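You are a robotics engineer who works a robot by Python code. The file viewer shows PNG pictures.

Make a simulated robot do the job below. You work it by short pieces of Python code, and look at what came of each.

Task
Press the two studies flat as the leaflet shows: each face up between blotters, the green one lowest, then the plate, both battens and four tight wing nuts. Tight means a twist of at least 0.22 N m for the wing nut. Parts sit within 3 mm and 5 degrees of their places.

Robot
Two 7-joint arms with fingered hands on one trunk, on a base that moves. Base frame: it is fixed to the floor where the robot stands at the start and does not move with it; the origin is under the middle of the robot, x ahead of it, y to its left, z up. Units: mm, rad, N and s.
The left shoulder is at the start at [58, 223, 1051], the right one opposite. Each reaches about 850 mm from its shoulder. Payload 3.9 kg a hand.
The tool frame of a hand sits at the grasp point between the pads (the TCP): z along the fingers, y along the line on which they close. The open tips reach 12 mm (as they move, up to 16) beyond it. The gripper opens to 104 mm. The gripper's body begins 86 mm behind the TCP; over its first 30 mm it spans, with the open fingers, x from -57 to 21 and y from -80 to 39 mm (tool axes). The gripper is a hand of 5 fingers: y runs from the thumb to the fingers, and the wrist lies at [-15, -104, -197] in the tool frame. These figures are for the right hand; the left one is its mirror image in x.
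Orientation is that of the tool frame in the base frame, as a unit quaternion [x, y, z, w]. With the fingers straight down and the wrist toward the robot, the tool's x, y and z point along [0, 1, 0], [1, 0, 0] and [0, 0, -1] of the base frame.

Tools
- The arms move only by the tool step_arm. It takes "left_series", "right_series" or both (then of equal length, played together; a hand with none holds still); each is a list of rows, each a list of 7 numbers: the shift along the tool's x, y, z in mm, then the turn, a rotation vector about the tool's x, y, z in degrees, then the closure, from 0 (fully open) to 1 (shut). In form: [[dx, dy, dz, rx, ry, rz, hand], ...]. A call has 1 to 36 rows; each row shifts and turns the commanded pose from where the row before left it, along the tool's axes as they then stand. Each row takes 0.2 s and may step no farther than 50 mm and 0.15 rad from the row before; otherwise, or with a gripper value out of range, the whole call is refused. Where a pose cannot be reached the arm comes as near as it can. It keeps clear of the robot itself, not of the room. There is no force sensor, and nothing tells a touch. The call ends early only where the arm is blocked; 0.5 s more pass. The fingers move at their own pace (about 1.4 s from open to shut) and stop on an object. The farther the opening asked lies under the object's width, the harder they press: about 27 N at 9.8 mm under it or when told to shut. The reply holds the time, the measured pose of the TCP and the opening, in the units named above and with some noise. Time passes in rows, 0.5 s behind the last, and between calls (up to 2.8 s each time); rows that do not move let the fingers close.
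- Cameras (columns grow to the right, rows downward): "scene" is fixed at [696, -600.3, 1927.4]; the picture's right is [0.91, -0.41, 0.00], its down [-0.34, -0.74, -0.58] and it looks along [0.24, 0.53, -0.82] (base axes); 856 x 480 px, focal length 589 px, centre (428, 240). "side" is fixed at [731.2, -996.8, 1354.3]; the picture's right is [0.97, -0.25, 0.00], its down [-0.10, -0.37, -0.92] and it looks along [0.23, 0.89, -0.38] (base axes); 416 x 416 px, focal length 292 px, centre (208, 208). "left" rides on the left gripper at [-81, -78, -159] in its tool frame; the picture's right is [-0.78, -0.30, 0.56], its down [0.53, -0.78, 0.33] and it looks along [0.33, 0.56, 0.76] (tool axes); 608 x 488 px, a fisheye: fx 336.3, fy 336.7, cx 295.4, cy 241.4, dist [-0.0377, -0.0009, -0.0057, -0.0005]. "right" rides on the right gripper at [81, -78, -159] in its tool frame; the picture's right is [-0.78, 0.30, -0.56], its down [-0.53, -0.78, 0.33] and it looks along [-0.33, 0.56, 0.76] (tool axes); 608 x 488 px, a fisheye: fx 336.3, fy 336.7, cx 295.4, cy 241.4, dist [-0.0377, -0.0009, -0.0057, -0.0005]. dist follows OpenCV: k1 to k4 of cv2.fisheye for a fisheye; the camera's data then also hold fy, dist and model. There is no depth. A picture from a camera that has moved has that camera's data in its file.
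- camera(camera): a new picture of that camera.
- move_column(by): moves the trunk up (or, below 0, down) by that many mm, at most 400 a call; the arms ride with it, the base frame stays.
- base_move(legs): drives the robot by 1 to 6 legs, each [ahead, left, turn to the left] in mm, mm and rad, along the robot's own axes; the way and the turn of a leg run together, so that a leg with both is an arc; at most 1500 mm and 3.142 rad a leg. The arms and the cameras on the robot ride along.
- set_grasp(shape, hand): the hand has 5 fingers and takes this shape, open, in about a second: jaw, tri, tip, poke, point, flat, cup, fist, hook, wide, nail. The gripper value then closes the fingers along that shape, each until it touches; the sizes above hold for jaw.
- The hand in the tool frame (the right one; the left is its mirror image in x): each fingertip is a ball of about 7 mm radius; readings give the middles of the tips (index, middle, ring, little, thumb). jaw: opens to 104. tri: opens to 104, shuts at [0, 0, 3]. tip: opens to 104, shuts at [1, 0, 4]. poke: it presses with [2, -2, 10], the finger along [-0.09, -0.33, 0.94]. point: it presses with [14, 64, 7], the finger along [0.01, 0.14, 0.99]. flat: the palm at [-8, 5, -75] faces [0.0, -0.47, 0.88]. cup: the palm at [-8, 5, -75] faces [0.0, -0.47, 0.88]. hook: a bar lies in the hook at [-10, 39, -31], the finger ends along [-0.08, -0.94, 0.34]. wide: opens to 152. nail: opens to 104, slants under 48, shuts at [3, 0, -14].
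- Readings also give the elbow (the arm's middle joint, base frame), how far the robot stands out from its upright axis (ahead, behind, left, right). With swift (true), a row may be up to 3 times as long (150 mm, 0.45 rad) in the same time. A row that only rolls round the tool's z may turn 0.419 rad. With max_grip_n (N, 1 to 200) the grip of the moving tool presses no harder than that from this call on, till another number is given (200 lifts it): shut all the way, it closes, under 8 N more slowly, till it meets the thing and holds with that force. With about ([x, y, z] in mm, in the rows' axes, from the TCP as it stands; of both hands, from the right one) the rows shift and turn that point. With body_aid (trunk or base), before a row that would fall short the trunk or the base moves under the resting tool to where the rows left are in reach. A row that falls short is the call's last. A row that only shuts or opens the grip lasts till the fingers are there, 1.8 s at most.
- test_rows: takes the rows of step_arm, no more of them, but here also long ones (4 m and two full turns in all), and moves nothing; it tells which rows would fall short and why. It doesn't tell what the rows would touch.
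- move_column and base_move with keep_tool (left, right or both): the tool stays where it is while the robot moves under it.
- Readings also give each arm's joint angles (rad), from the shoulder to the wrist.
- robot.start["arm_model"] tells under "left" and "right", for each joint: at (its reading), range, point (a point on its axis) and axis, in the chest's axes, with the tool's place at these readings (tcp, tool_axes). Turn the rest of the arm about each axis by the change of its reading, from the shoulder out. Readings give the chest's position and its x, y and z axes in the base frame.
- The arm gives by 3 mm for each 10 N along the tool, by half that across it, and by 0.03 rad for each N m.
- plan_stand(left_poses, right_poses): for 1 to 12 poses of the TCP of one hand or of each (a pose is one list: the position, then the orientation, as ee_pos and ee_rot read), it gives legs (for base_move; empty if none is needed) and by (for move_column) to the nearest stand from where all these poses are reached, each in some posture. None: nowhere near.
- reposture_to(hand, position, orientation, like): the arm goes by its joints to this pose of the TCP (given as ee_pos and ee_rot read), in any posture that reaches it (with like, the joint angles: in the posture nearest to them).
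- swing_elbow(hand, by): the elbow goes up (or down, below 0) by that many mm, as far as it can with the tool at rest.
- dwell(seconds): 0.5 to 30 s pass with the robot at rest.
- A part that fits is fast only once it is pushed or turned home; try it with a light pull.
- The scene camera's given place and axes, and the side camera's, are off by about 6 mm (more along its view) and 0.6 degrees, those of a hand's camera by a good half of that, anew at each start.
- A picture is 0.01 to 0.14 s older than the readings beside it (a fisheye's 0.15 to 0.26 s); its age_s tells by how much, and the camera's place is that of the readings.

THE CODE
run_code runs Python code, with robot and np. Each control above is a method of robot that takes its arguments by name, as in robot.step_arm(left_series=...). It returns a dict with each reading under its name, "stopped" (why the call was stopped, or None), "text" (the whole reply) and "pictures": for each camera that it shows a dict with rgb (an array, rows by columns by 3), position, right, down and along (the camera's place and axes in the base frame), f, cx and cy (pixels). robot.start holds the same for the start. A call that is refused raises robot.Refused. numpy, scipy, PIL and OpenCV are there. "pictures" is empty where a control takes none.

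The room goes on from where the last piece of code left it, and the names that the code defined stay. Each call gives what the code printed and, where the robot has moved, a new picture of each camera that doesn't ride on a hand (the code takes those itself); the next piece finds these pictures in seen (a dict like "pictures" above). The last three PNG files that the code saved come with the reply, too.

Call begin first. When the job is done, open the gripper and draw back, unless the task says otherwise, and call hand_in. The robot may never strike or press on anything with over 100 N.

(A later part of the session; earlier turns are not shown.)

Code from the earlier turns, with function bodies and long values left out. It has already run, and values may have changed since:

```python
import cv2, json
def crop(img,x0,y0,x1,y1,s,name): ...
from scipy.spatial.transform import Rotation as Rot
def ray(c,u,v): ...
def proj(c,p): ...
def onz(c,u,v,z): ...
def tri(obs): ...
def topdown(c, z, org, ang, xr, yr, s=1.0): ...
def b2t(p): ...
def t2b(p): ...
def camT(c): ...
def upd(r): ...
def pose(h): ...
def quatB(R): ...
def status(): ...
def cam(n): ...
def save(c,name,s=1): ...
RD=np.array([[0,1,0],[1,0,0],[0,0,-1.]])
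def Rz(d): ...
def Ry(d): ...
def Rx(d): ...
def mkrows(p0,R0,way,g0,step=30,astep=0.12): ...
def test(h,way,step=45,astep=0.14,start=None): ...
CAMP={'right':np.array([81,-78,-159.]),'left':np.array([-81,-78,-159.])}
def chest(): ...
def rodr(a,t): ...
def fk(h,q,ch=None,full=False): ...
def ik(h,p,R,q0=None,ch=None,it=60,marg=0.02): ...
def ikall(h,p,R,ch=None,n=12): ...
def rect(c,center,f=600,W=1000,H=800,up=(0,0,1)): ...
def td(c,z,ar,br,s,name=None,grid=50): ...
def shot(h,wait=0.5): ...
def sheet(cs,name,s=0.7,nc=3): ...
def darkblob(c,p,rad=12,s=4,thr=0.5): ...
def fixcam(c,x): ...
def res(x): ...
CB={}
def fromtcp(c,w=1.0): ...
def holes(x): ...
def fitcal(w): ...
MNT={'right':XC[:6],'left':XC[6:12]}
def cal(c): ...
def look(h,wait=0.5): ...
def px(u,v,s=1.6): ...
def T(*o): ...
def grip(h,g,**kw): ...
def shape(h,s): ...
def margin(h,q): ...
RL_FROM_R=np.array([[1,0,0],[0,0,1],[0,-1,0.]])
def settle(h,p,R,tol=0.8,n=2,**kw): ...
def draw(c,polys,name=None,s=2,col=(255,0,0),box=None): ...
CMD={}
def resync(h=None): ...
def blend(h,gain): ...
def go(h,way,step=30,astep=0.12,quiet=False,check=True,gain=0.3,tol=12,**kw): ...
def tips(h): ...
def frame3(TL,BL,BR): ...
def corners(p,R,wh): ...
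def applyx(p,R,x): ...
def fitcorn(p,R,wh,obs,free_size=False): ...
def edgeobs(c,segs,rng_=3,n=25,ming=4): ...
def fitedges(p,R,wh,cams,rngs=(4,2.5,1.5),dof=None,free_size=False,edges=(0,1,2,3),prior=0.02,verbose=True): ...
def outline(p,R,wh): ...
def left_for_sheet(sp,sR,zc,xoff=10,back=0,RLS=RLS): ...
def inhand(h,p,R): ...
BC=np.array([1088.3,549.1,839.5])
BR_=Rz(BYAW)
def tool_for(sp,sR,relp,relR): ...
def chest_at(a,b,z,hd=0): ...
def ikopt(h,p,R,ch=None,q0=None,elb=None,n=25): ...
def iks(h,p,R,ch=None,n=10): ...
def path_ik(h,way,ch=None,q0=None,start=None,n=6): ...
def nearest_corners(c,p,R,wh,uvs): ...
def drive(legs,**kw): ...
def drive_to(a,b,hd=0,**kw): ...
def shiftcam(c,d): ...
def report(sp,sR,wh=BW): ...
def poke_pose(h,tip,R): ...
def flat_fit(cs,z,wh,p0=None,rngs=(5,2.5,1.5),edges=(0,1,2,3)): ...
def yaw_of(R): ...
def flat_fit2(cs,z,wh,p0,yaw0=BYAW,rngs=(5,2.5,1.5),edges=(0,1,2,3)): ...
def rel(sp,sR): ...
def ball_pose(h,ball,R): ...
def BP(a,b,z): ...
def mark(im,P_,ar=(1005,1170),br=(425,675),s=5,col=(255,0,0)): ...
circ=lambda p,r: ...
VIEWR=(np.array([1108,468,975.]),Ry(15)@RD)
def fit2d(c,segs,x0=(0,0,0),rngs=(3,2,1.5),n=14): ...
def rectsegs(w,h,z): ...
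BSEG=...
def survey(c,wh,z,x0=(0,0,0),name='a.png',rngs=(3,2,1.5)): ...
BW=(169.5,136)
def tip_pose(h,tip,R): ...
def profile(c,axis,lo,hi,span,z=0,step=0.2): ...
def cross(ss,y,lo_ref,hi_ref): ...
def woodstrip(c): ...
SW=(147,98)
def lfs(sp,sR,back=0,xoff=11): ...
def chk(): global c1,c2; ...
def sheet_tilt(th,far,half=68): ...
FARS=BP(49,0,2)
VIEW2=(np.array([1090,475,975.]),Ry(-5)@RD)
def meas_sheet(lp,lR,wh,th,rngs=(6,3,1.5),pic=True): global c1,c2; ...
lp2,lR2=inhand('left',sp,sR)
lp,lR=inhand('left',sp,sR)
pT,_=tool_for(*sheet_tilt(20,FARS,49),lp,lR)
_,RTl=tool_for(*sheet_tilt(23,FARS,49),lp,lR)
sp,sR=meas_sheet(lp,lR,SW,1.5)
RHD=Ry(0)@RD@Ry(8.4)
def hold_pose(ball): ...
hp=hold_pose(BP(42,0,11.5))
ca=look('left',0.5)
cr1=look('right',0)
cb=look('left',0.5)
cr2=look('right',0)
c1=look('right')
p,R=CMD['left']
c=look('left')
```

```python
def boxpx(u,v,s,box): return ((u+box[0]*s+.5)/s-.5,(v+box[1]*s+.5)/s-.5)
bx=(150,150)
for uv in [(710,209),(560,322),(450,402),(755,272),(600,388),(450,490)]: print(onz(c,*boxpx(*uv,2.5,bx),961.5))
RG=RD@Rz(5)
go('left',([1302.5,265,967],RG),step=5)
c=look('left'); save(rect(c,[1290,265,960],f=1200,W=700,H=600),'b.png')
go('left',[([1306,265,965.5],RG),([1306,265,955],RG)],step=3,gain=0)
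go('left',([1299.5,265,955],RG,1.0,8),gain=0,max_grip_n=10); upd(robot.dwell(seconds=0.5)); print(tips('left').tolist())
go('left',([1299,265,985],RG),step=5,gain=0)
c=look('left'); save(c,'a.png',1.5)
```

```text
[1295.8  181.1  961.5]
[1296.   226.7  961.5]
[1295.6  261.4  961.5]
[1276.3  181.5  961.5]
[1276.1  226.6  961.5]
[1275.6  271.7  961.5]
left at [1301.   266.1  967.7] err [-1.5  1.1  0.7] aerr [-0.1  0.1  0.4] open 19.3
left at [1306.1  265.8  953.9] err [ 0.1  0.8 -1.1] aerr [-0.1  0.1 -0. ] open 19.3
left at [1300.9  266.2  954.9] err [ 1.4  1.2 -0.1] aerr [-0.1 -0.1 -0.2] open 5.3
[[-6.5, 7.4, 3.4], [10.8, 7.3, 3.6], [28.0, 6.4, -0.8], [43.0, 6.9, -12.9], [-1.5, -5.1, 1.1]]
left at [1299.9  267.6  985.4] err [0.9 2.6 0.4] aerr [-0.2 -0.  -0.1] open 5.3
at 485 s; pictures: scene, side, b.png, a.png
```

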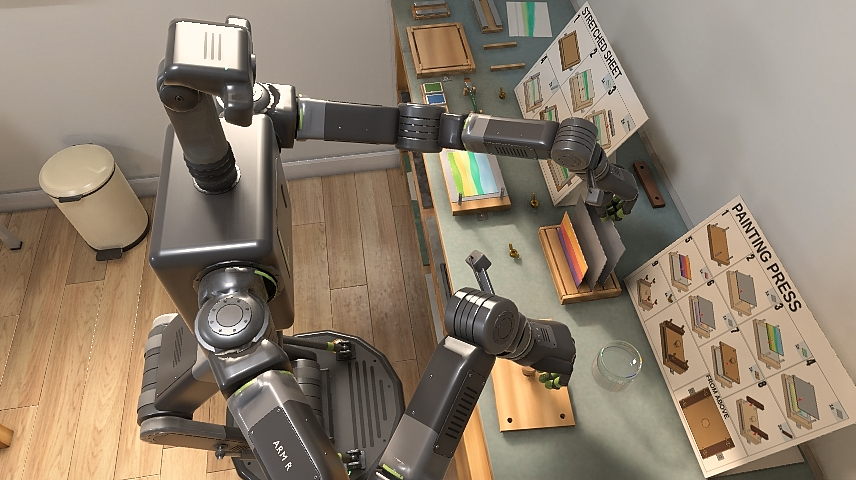

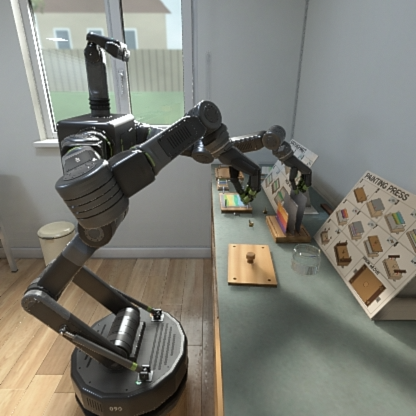

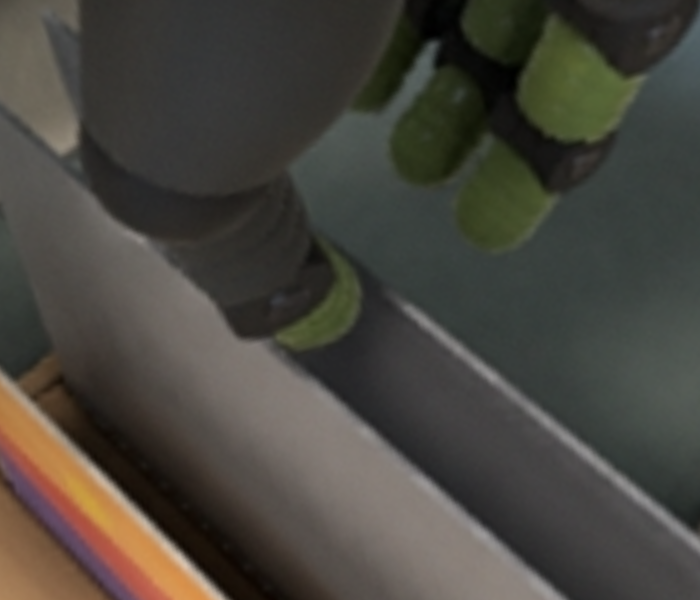

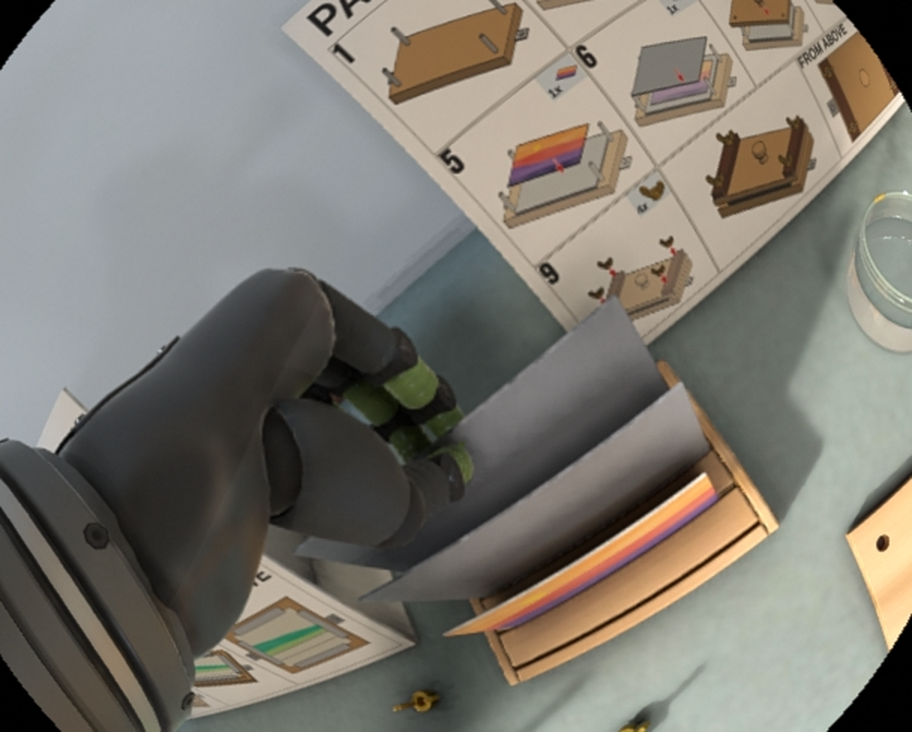

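```python
go('left',[([1299,265,1040],RG),([1290,265,1125],RG)],step=12)
go('left',([1150,400,1110],RD),step=15,astep=0.06)
drive_to(570,440)
c2=look('left'); save(c2,'a.png',1.6)
p,R=pose('left'); lp,lR=np.array([0,0,61.]),Rz(-10)@RL_FROM_R
print(np.round(proj(c2,corners(p+R@lp,R@lR,BW))*1.6))
```

```text
left at [1290.6  266.2 1126.1] err [0.6 1.2 1.1] aerr [-0.2 -0.  -0.1] open 3.7
left at [1149.3  399.7 1110.3] err [-0.7 -0.3  0.3] aerr [ 0.  -0.2 -0.1] open 4.6
robot [569.6 440.8] 0.005
[[317. 603.]
 [652. 312.]
 [717. 426.]
 [490. 608.]]
at 494 s; pictures: scene, side, a.png
```

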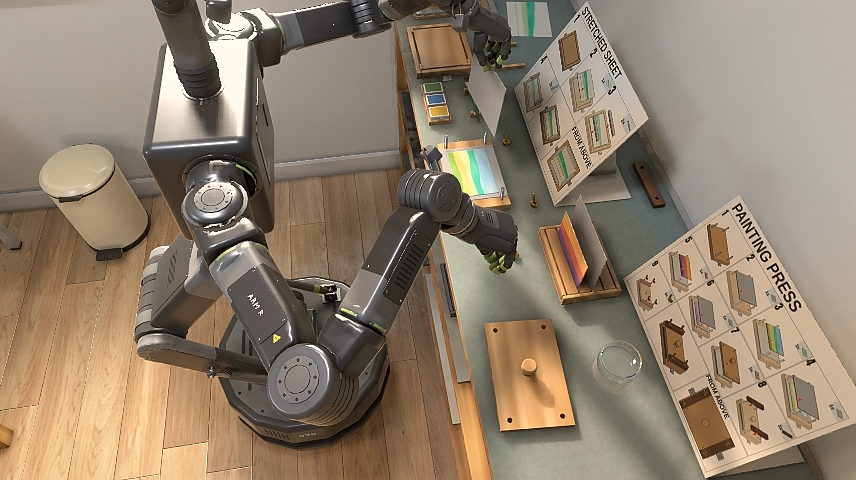

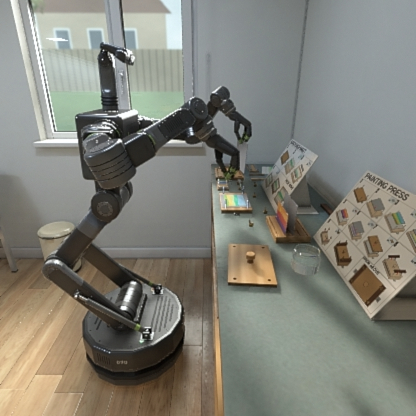

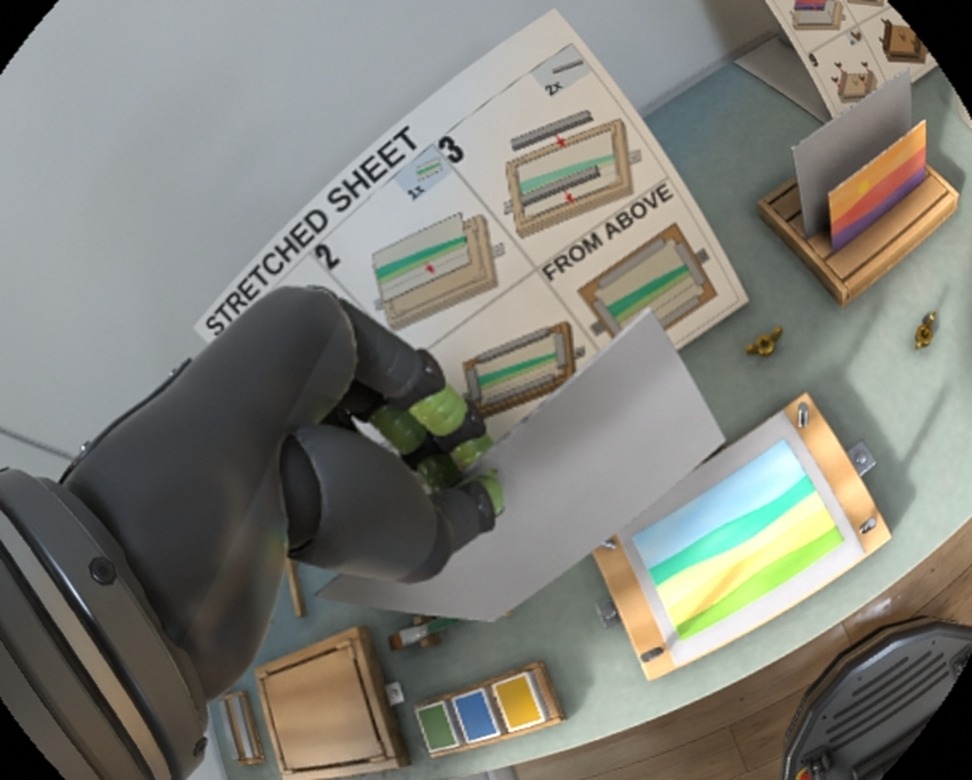

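```python
BW=(169.5,136)
sp,sR=fitcorn(p+R@lp,R@lR,BW,[(c2,0,317,595),(c2,1,649,307),(c2,2,725,441),(c2,3,494,622)])
sp,sR,_=fitedges(sp,sR,BW,[c2],rngs=(2,1.5))
lp,lR=inhand('left',sp,sR); print(lp,np.degrees(Rot.from_matrix(lR@RL_FROM_R.T).as_rotvec()))
FAR2=BP(67.7,0,2)
w=[tool_for(*sheet_tilt(th,FAR2+[0,dy,dz]),lp,lR) for th,dy,dz in [(70,0,90),(45,0,75),(22,0,62)]]
go('left',w,step=15,astep=0.07)
go('right',[([1090,400,1040],RD),([1085,475,1005],Ry(-5)@RD)])
sp,sR=meas_sheet(lp,lR,BW,2,rngs=(10,6,3,1.5)); lp2,lR2=inhand('left',sp,sR); print(lp2,np.degrees(Rot.from_matrix(lR2@RL_FROM_R.T).as_rotvec()))
```

```text
corner rms 0.23 size [169.5 136. ]
inliers per edge [[11, 24, 25, 24]] med 0.12 size [169.5 136. ]
[-0.4 -3.6 58.7] [  5.1   0.4 -10.1]
left at [1038.8  549.3  948.5] err [ 0.9  0.  -1. ] aerr [ 0.  -0.  -0.1] open 4.6
right at [1084.6  476.9 1007.7] err [-0.4  1.9  2.7] aerr [-0.   0.1  0.2] open 0.1
inliers per edge [[13, 25, 24, 25], [15, 20, 18, 25]] med 0.13 size [169.5 136. ]
sheet corners rel. base (a,b,z): [[-58.4, 86.1, 113.6], [-51.4, -83.3, 114.7], [70.0, -78.6, 53.6], [63.0, 90.7, 52.6]]
[ 1.2 -8.5 58.3] [  9.8   2.  -11.1]
at 503 s; pictures: scene, side, a.png
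```

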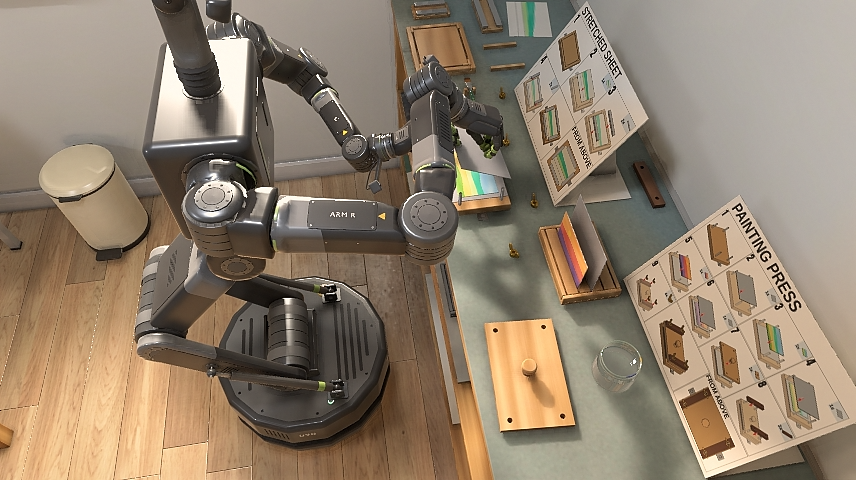

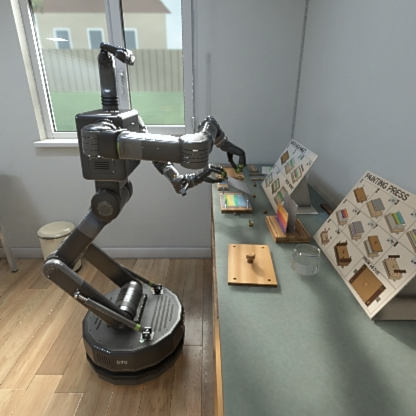

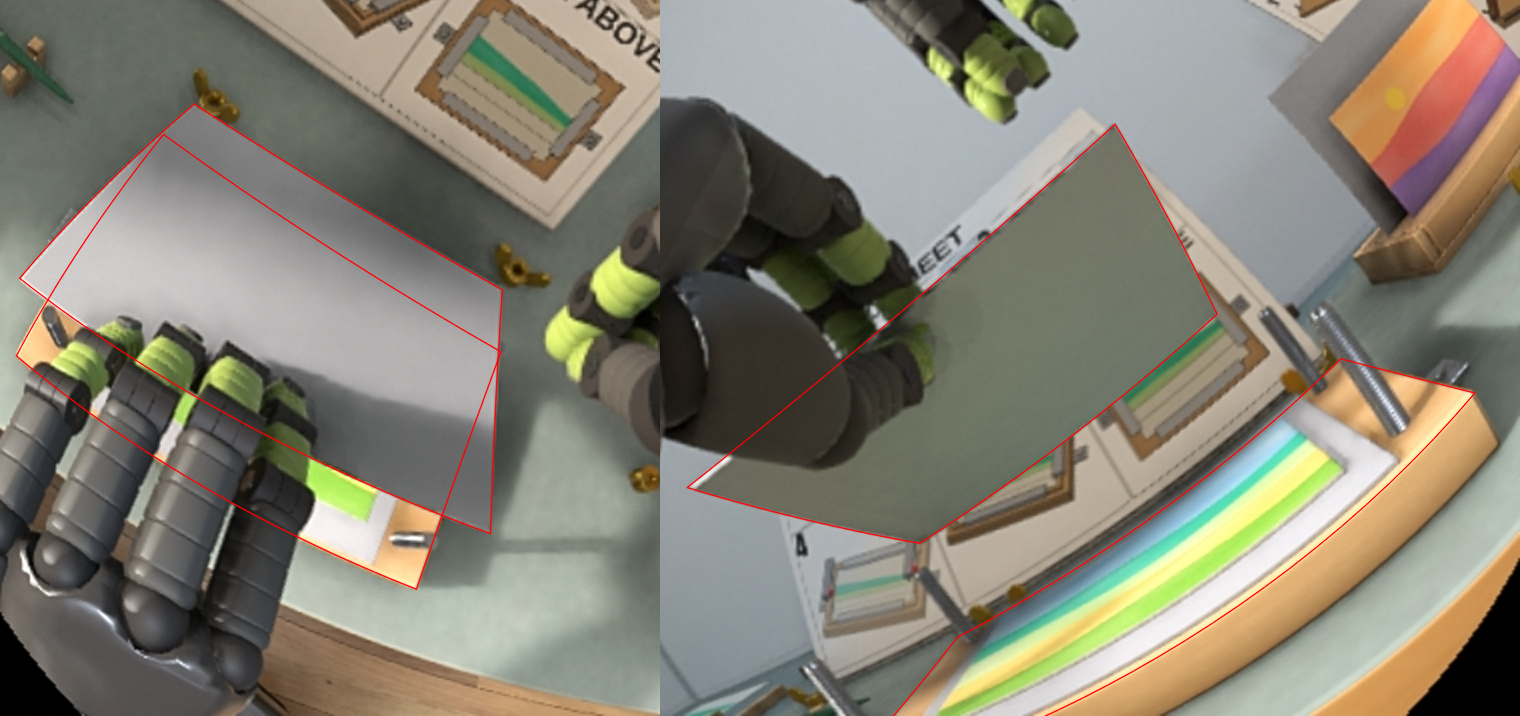

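```python
lp,lR=lp2,lR2
go('left',[tool_for(*sheet_tilt(24,FAR2+[0,0,50]),lp,lR)],step=8,astep=0.04)
sp,sR=meas_sheet(lp,lR,BW,2); lp,lR=inhand('left',sp,sR)
go('left',[tool_for(*sheet_tilt(22,FAR2+[0,0,42]),lp,lR),tool_for(*sheet_tilt(19,FAR2+[0,0,8]),lp,lR)],step=6,astep=0.04)
go('right',VIEW2)
sp,sR=meas_sheet(lp,lR,BW,2); lp,lR=inhand('left',sp,sR); print(lp,np.degrees(Rot.from_matrix(lR@RL_FROM_R.T).as_rotvec()))
```

```text
left at [1042.4  547.9  940.1] err [ 3.  -1.  -1.5] aerr [-0.1  0.2  0.2] open 4.5
inliers per edge [[11, 25, 20, 8], [15, 25, 15, 25]] med 0.31 size [169.5 136. ]
sheet corners rel. base (a,b,z): [[-53.9, 84.1, 105.7], [-54.1, -85.4, 105.6], [69.7, -85.5, 49.4], [70.0, 84.0, 49.6]]
left at [1036.   546.1  888.2] err [ 0.1 -2.4 -1.1] aerr [-0.2  0.2 -0.2] open 3.6
right at [1088.4  475.3  976.9] err [-1.6  0.3  1.9] aerr [-0.   0.1  0.2] open 0.1
inliers per edge [[18, 24, 25, 17], [12, 0, 2, 21]] med 0.22 size [169.5 136. ]
sheet corners rel. base (a,b,z): [[-61.3, 82.6, 53.6], [-58.6, -86.9, 52.7], [69.0, -84.6, 5.7], [66.3, 84.9, 6.7]]
[  2.7 -10.3  58.3] [ 11.1   2.9 -10.6]
at 509 s; pictures: scene, side, a.png
```

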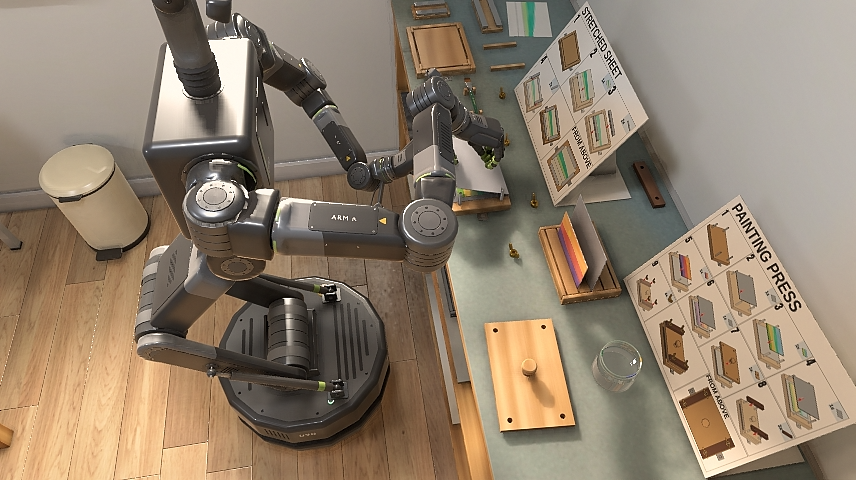

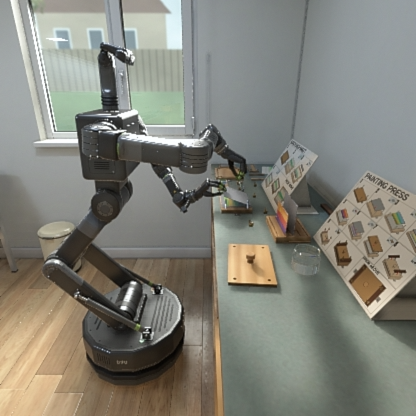

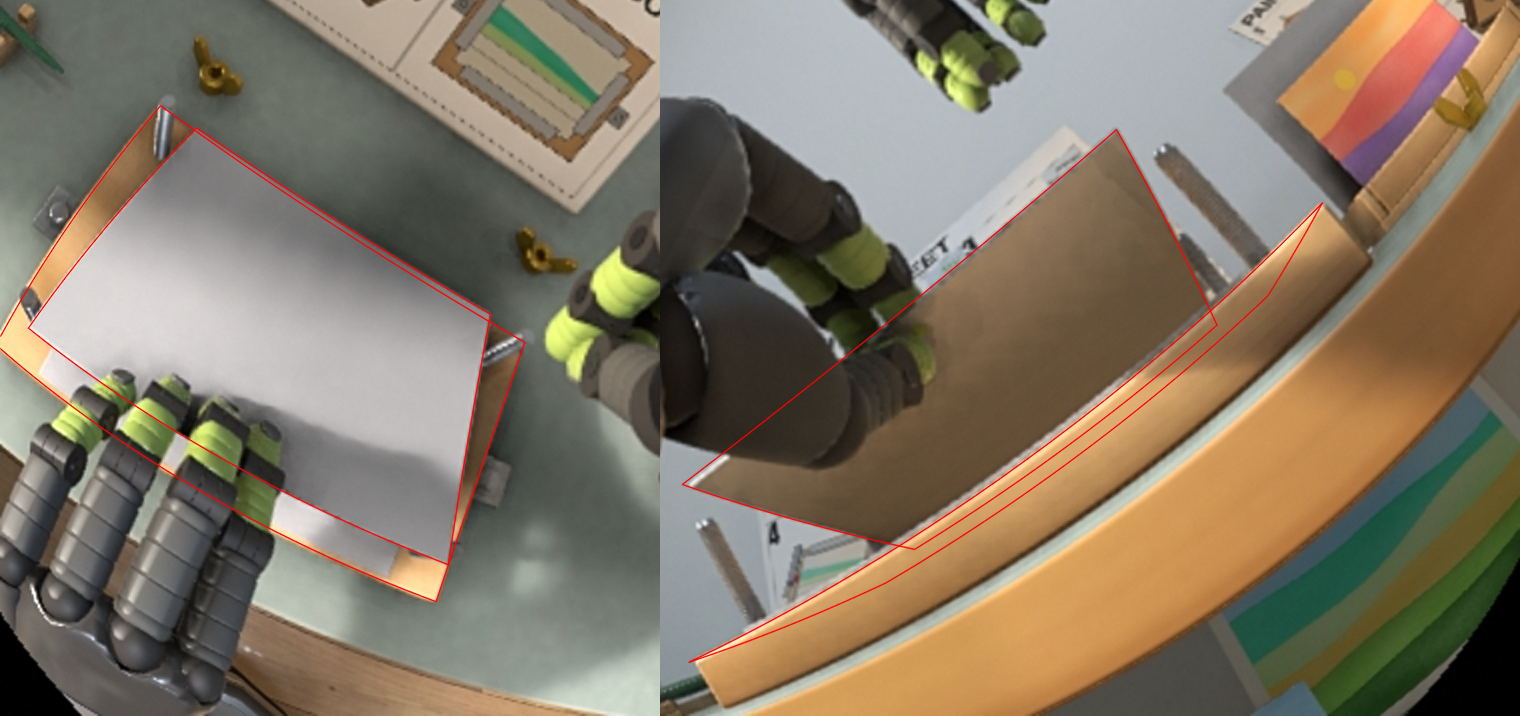

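```python
def inhand_c(h,p,R):
    pm,Rm=pose(h); pc,Rc=CMD[h]; pm=(pm+pc)/2; Rm=Rot.from_matrix([Rm,Rc]).mean().as_matrix()
    return Rm.T@(p-pm),Rm.T@R
lp,lR=inhand_c('left',sp,sR)
go('left',tool_for(*sheet_tilt(20,FAR2+[0,0,4]),lp,lR),step=3,gain=0)
pT,_=tool_for(*sheet_tilt(16,FAR2),lp,lR); _,RTl=tool_for(*sheet_tilt(20,FAR2),lp,lR)
go('left',(pT,RTl),step=3,gain=0)
sp,sR=meas_sheet(lp,lR,BW,2,rngs=(8,4,2,1.5)); print(fit2d(c1,BSEG))
```

```text
left at [1036.   548.8  888.4] err [ 0.2 -0.2  0.4] aerr [-0.1 -0.2  0.2] open 3.6
left at [1033.8  548.8  874.8] err [ 0.6 -0.1 -0.7] aerr [ 0.1 -0.2  0.2] open 3.6
inliers per edge [[21, 25, 25, 6], [15, 11, 3, 16]] med 0.18 size [169.5 136. ]
sheet corners rel. base (a,b,z): [[-63.3, 84.9, 39.5], [-62.5, -84.6, 38.8], [68.3, -83.9, 1.4], [67.5, 85.6, 2.1]]
(array([-0.6,  0.4,  0. ]), [0.9, -0.3, 0.3, -0.0, -0.2, -0.0])
at 511 s; pictures: scene, side, a.png
```

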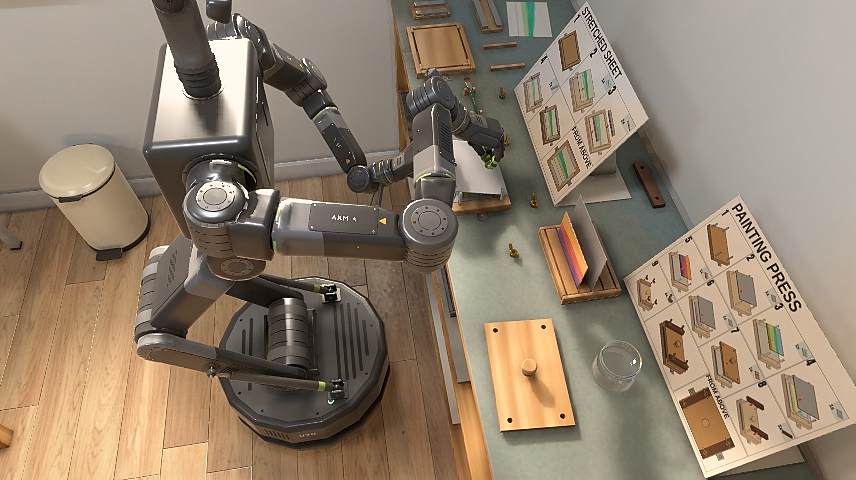

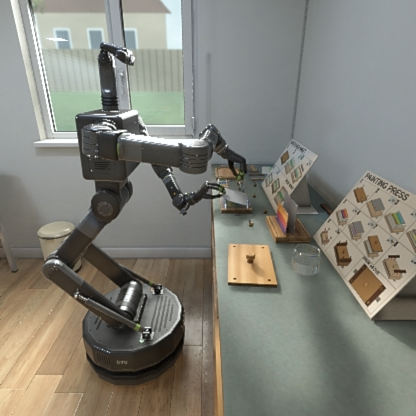

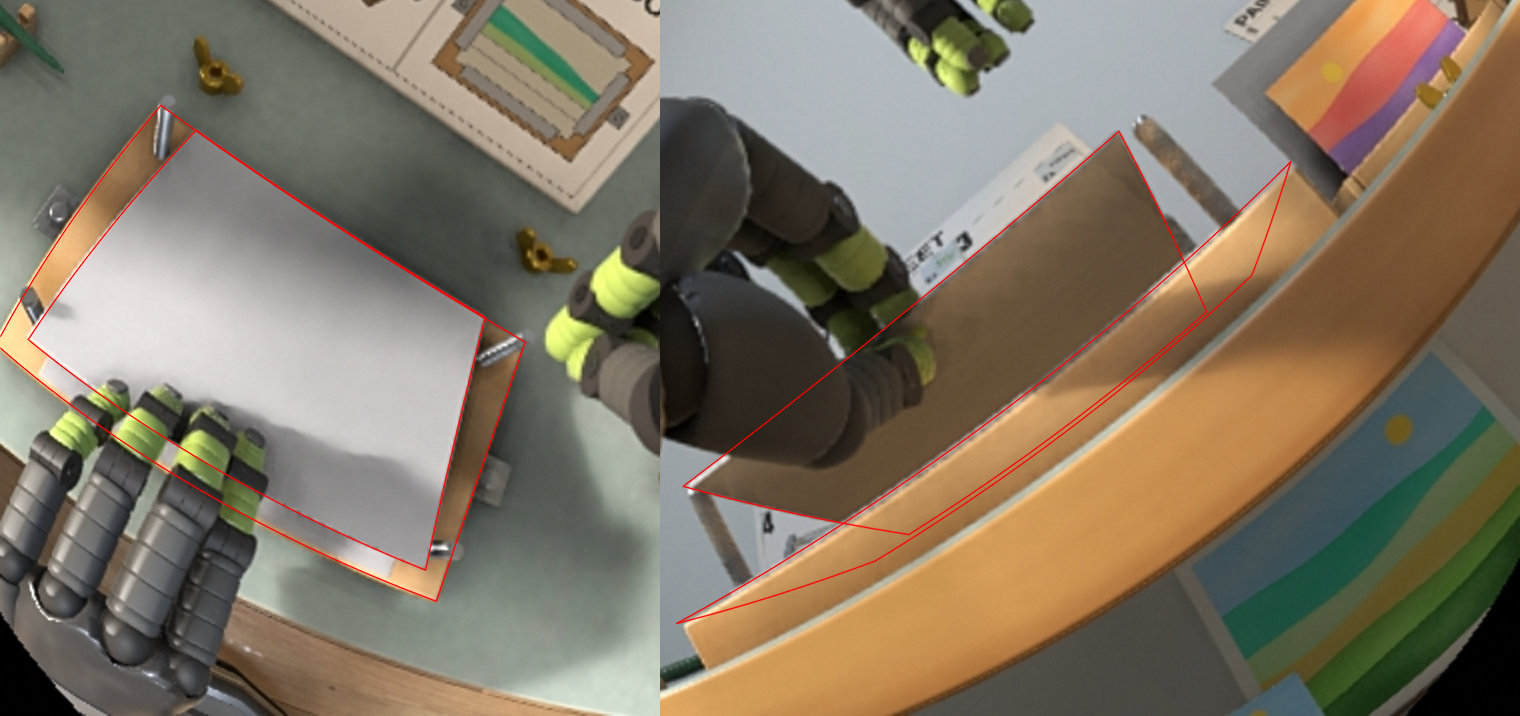

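```python
def hold_and_release(a_ball,z_ball):
    global ca,cb,cr1,cr2,c1
    go('right',[hold_pose(BP(a_ball,0,70)),hold_pose(BP(a_ball,0,z_ball+10))],step=15)
    go('right',hold_pose(BP(a_ball,0,z_ball+7)))
    go('right',hold_pose(BP(a_ball,0,z_ball)),step=2,gain=0)
    p,R=CMD['left']
    go('left',[(p+[0,0,3],R,0.89,6)],gain=0)
    ca=look('left',0.5); cr1=look('right',0)
    go('left',[(p+[-10,0,1],R,0.89,5),(p+[-26,0,0],R,0.89,8),(p+[-60,0,8],R,0.89)],gain=0)
    cb=look('left',0.5); cr2=look('right',0)
    p,R=CMD['right']; go('right',[(p+[0,0,6],R,None,4),(p+[0,0,25],R)],step=6,gain=0)
    p,R=CMD['left']; go('left',(p+[-30,0,20],R))
    go('right',VIEWR); c1=look('right')
    sheet([ca,cr1,cb,cr2],'c.png',1.0,2)
hold_and_release(61,13)
print(woodstrip(c1)); off=survey(c1,BW,5.5,(0,0,0),rngs=(2,1.5))
```

```text
right at [1145.5  557.4  866.3] err [ 1.2 -2.1 -0.4] aerr [-0.1 -0.3 -0.2] open 0.1
right at [1145.4  558.9  863.1] err [ 1.1 -0.6 -0.6] aerr [-0.1 -0.3 -0.2] open 0.1
right at [1144.8  559.8  858.5] err [0.5 0.3 1.8] aerr [-0.  -0.4 -0.1] open 0.1
left at [1032.9  549.9  878.8] err [-0.3  1.   0.3] aerr [ 0.1 -0.2  0.3] open 9.1
left at [973.9 549.1 882.4] err [ 0.7  0.2 -1.1] aerr [ 0.1 -0.1  0.4] open 10.5
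right at [1144.2  559.5  882.5] err [-0.1 -0.   0.8] aerr [-0.1 -0.1 -0.1] open 0.1
left at [944.6 548.6 902.7] err [ 1.4 -0.3 -0.8] aerr [ 0.1 -0.1  0.4] open 10.5
right at [1105.8  468.8  976.5] err [-2.2  0.8  1.5] aerr [-0.1 -0.1  0.2] open 0.1
{'farL': 0.05, 'farR': -0.0, 'nearL': 0.05, 'nearR': 0.11}
base [-0.68, 0.82, -0.04] [0.4, -0.5, 0.5, -0.3, -0.4, 0.1]
sheet [0.22, 1.97, -0.41] [0.1, 0.2, 0.1, 0.2]
=> offset a,b,yaw [ 0.9  1.1 -0.4]
at 527 s; pictures: scene, side, c.png, a.png
```

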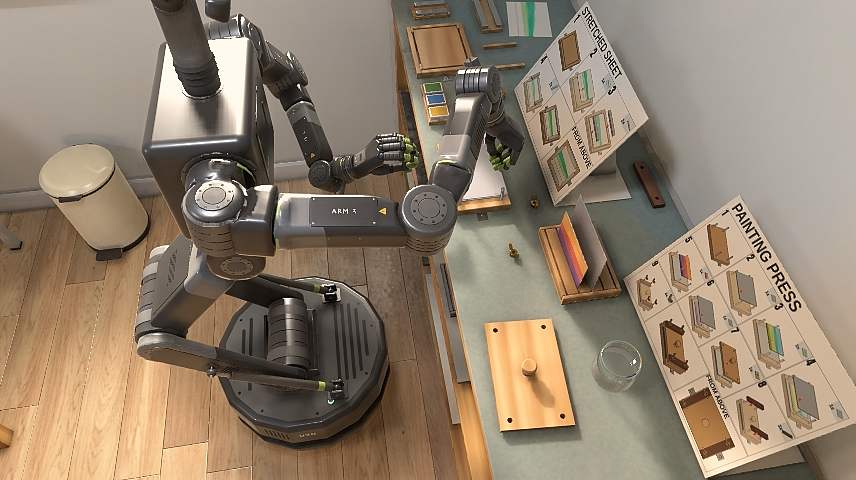

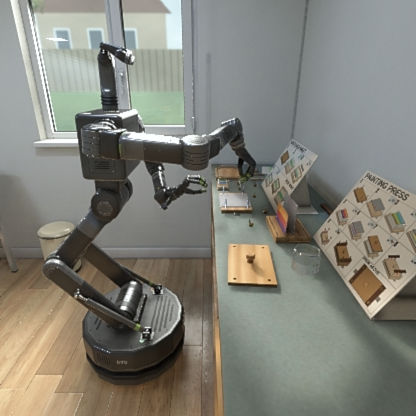

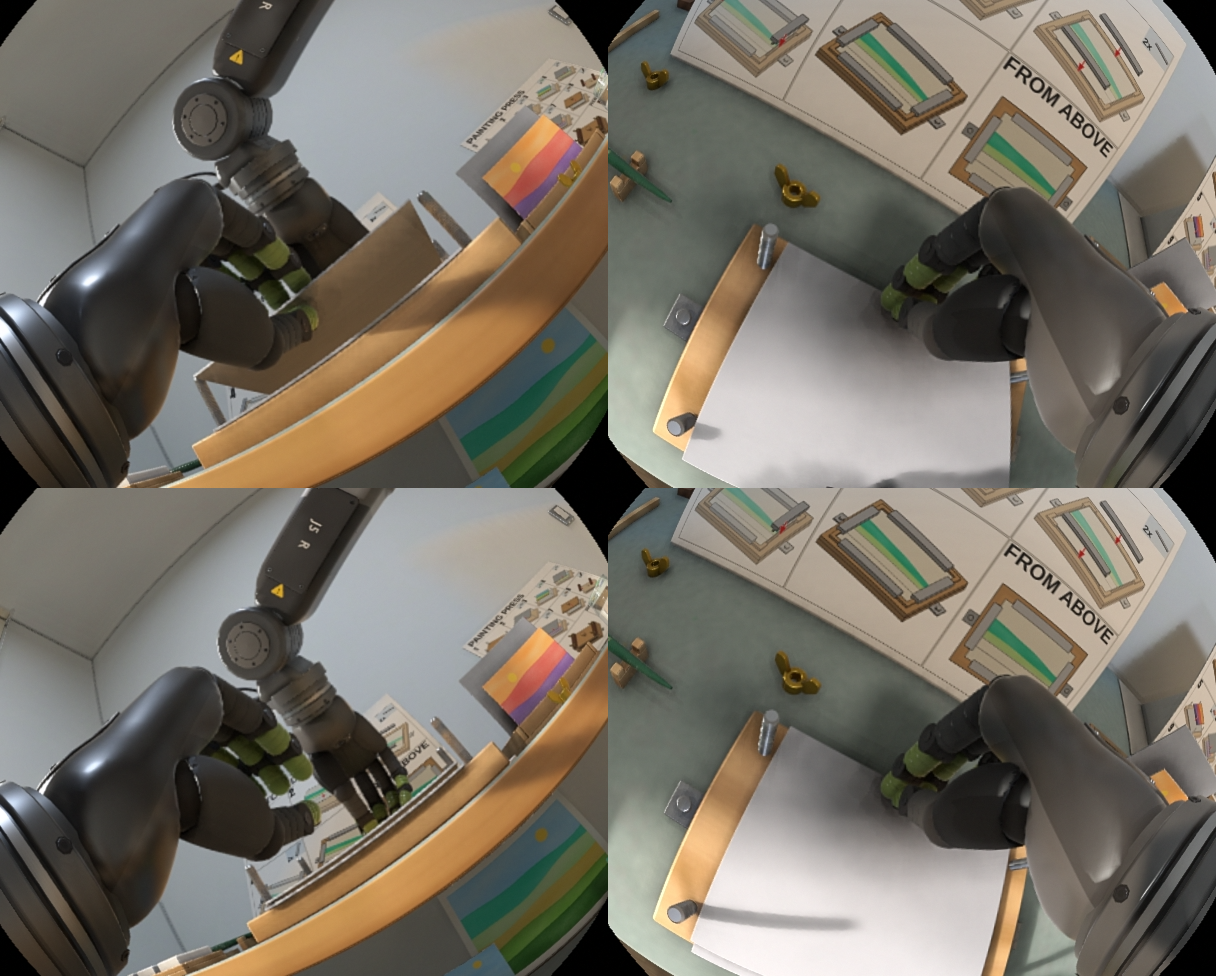

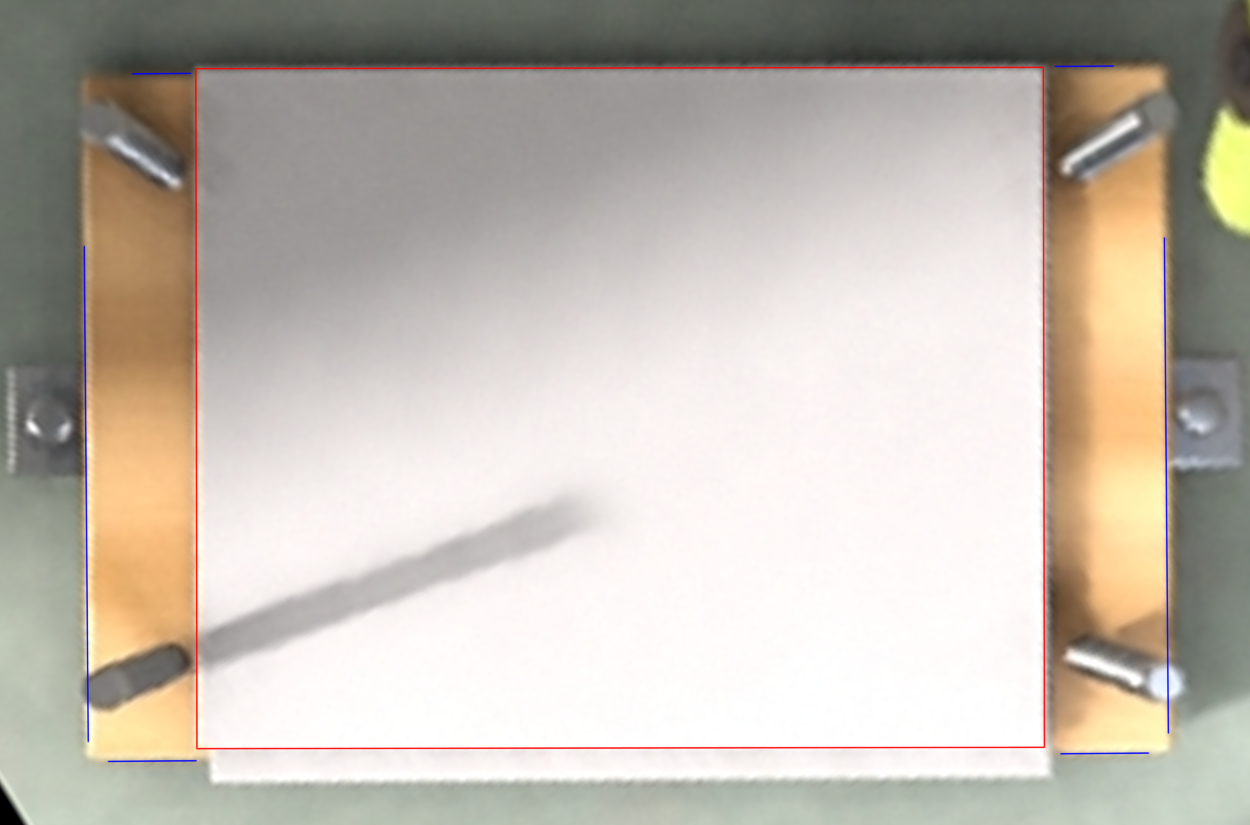

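```python
cc=look('left',0)
ims=[rect(x,BP(-70,0,0),f=900,W=1100,H=330) for x in (c2,ca,cb,cc)]
save(np.vstack([i['rgb'] for i in ims]),'a.png')
save(np.hstack([rect(x,BP(-60,80,0),f=1500,W=600,H=600,up=(1,0,0))['rgb'] for x in (cr1,cr2)]),'b.png')
```

```text
at 527 s; pictures: a.png, b.png
```

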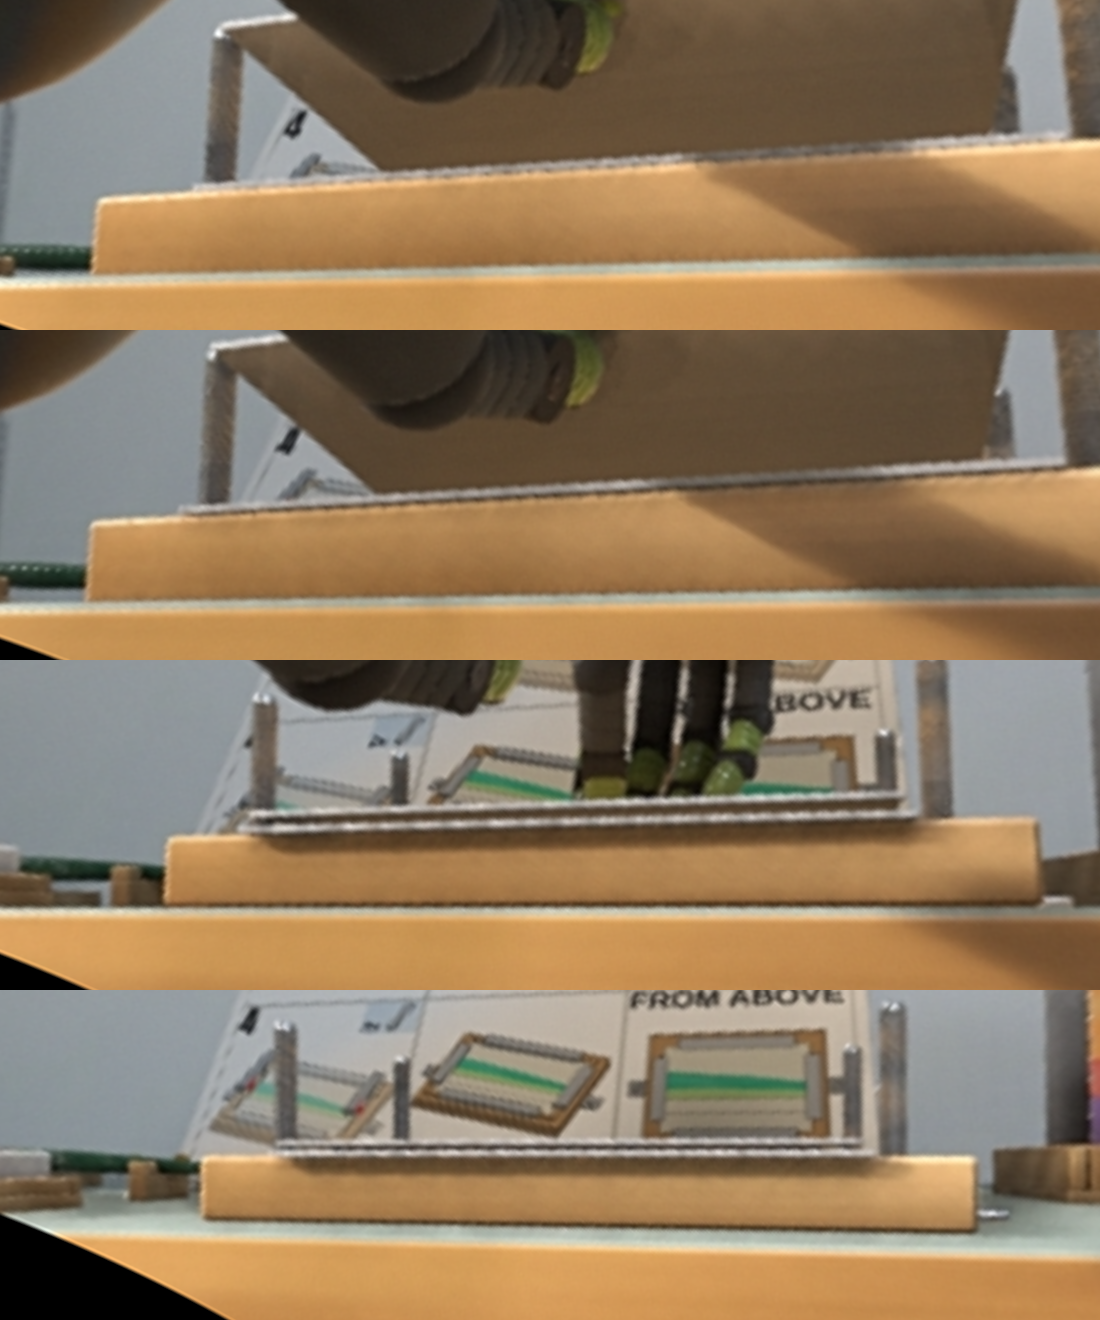

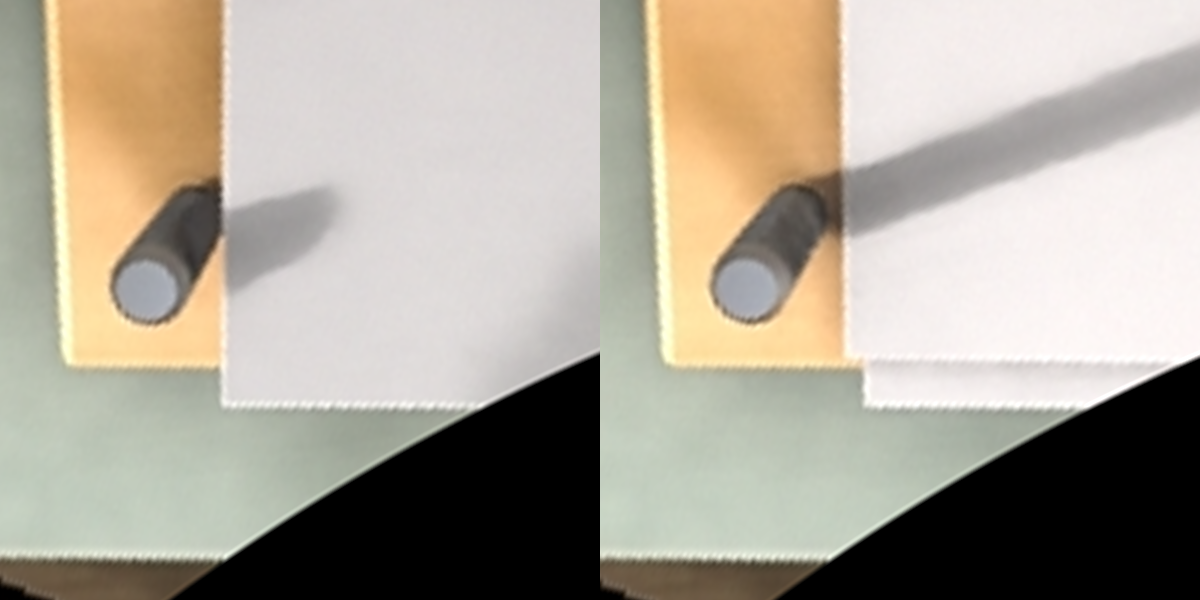

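```python
def pose_for_cam(h,camp,R): return np.array(camp,float)-R@(CAMP[h]+CB[h]@MNT[h][:3]),R
RE=Ry(-96)@RD
go('right',([1110,400,1030],RD))
E_=[]
for z in (848,843.5,841):
    go('left',pose_for_cam('left',[895,535,z],RE),step=15); E_.append(look('left'))
    print(E_[-1]['position'])
ims=[rect(x,BP(-70,0,2),f=1000,W=1600,H=200) for x in E_]
save(np.vstack([i['rgb'] for i in ims]),'a.png'); save(E_[1],'b.png',1.6)
```

```text
right at [1109.   399.2 1029.7] err [-1.  -0.8 -0.3] aerr [ 0.2  0.  -0.3] open 0.1
left at [1041.3  614.6  941.2] err [-0.4  0.5  1.2] aerr [-0.2 -0.   0. ] open 10.5
[894.9 534.  848.5]
left at [1041.3  615.6  935. ] err [-0.4  1.5 -0.5] aerr [-0.2 -0.2  0.1] open 10.5
[895.4 535.6 843.1]
left at [1041.   613.6  932.4] err [-0.7 -0.5 -0.6] aerr [-0.3 -0.1  0.2] open 10.5
[895.  533.5 840.5]
at 533 s; pictures: scene, side, a.png, b.png
```

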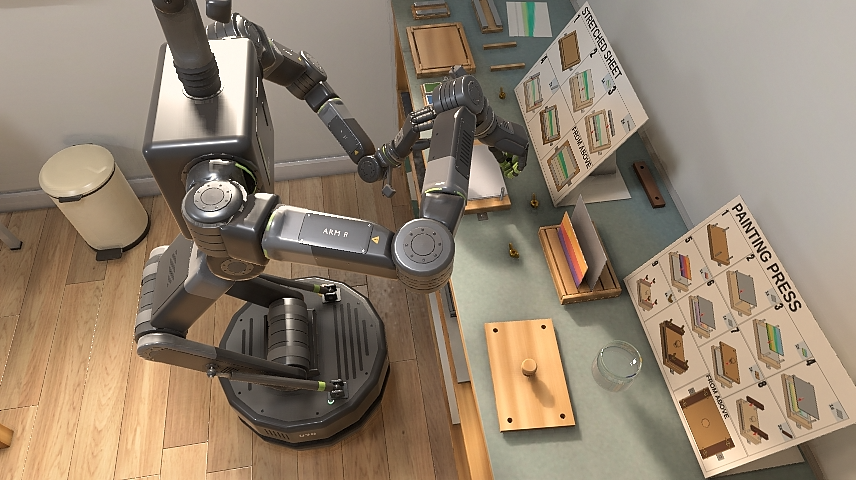

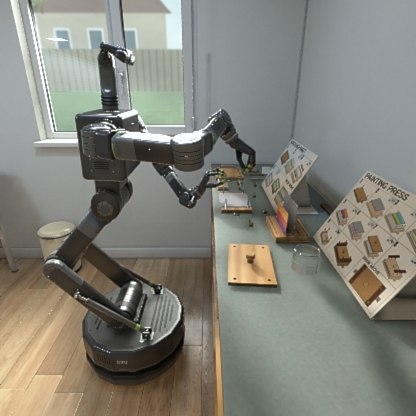

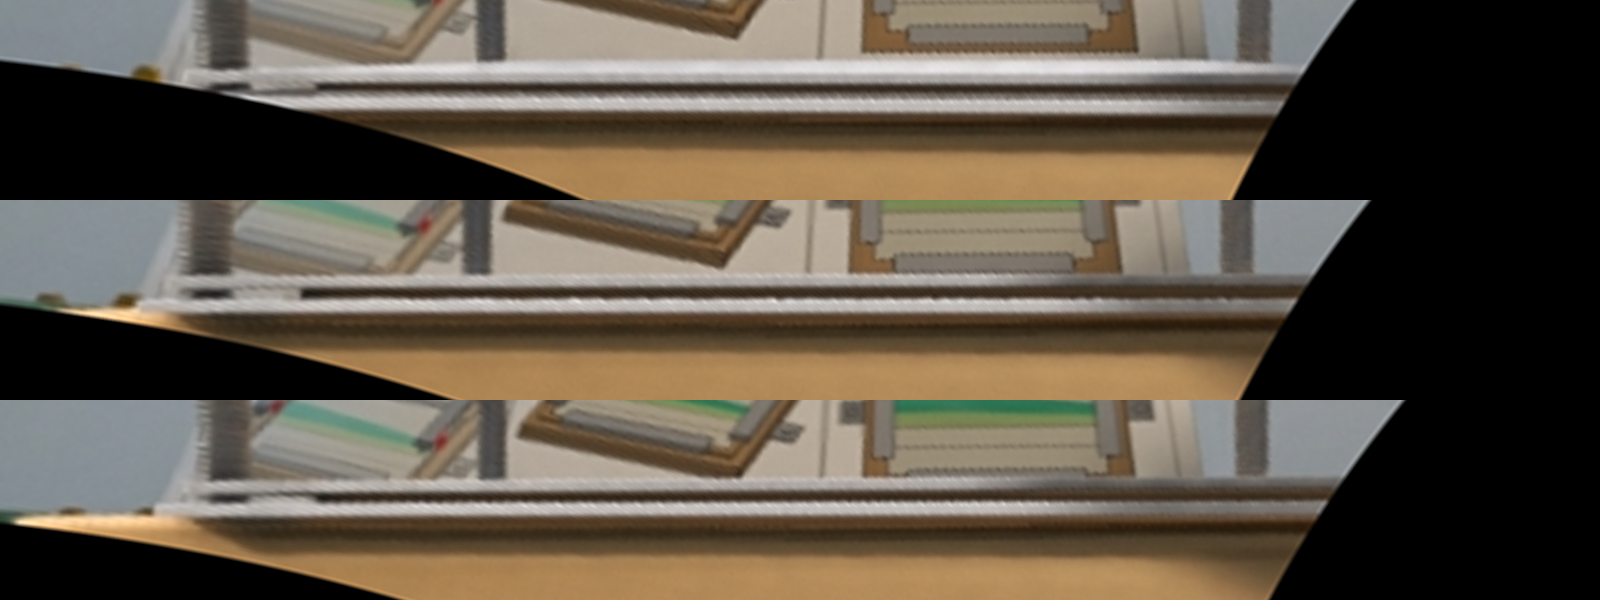

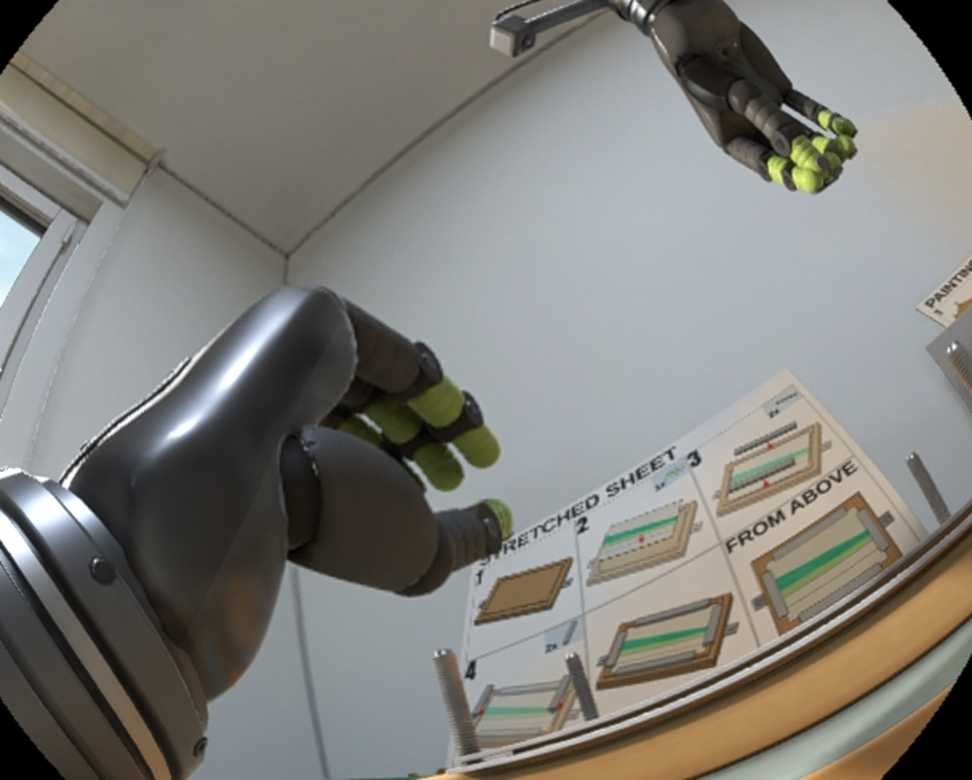

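```python
RE=Rz(-8)@Ry(-90)@RD
EDGE=lambda z: pose_for_cam('left',[868,549,z],RE)
go('left',EDGE(843),step=15); e1=look('left'); print(e1['position'])
def strip(c,a0,z0=-4,z1=12,b0=125,s=6,zs=14,name=None):
    bb=np.arange(b0,-b0,-1/s); zz=np.arange(z1,z0,-1/zs)
    G=np.zeros((len(zz),len(bb),3)); G[...,0]=a0; G[...,1]=bb[None]; G[...,2]=zz[:,None]
    uv=proj(c,BC+G@BR_.T).astype(np.float32)
    im=cv2.remap(np.asarray(c['rgb']),uv[...,0],uv[...,1],cv2.INTER_CUBIC)
    for b in range(-120,121,10):
        x=int((b0-b)*s); cv2.line(im,(x,0),(x,8),(255,0,0),1); cv2.putText(im,str(b),(x-10,20),0,0.35,(255,0,0),1)
    if name: save(im,name)
    return im
strip(e1,-49,name='a.png'); save(e1,'b.png',1.6)
```

```text
left at [1031.9  604.   918.3] err [-1.1 -1.7 -0.9] aerr [ 0.2  0.2 -0.2] open 10.5
[866.8 548.1 842.8]
at 534 s; pictures: scene, side, a.png, b.png
```

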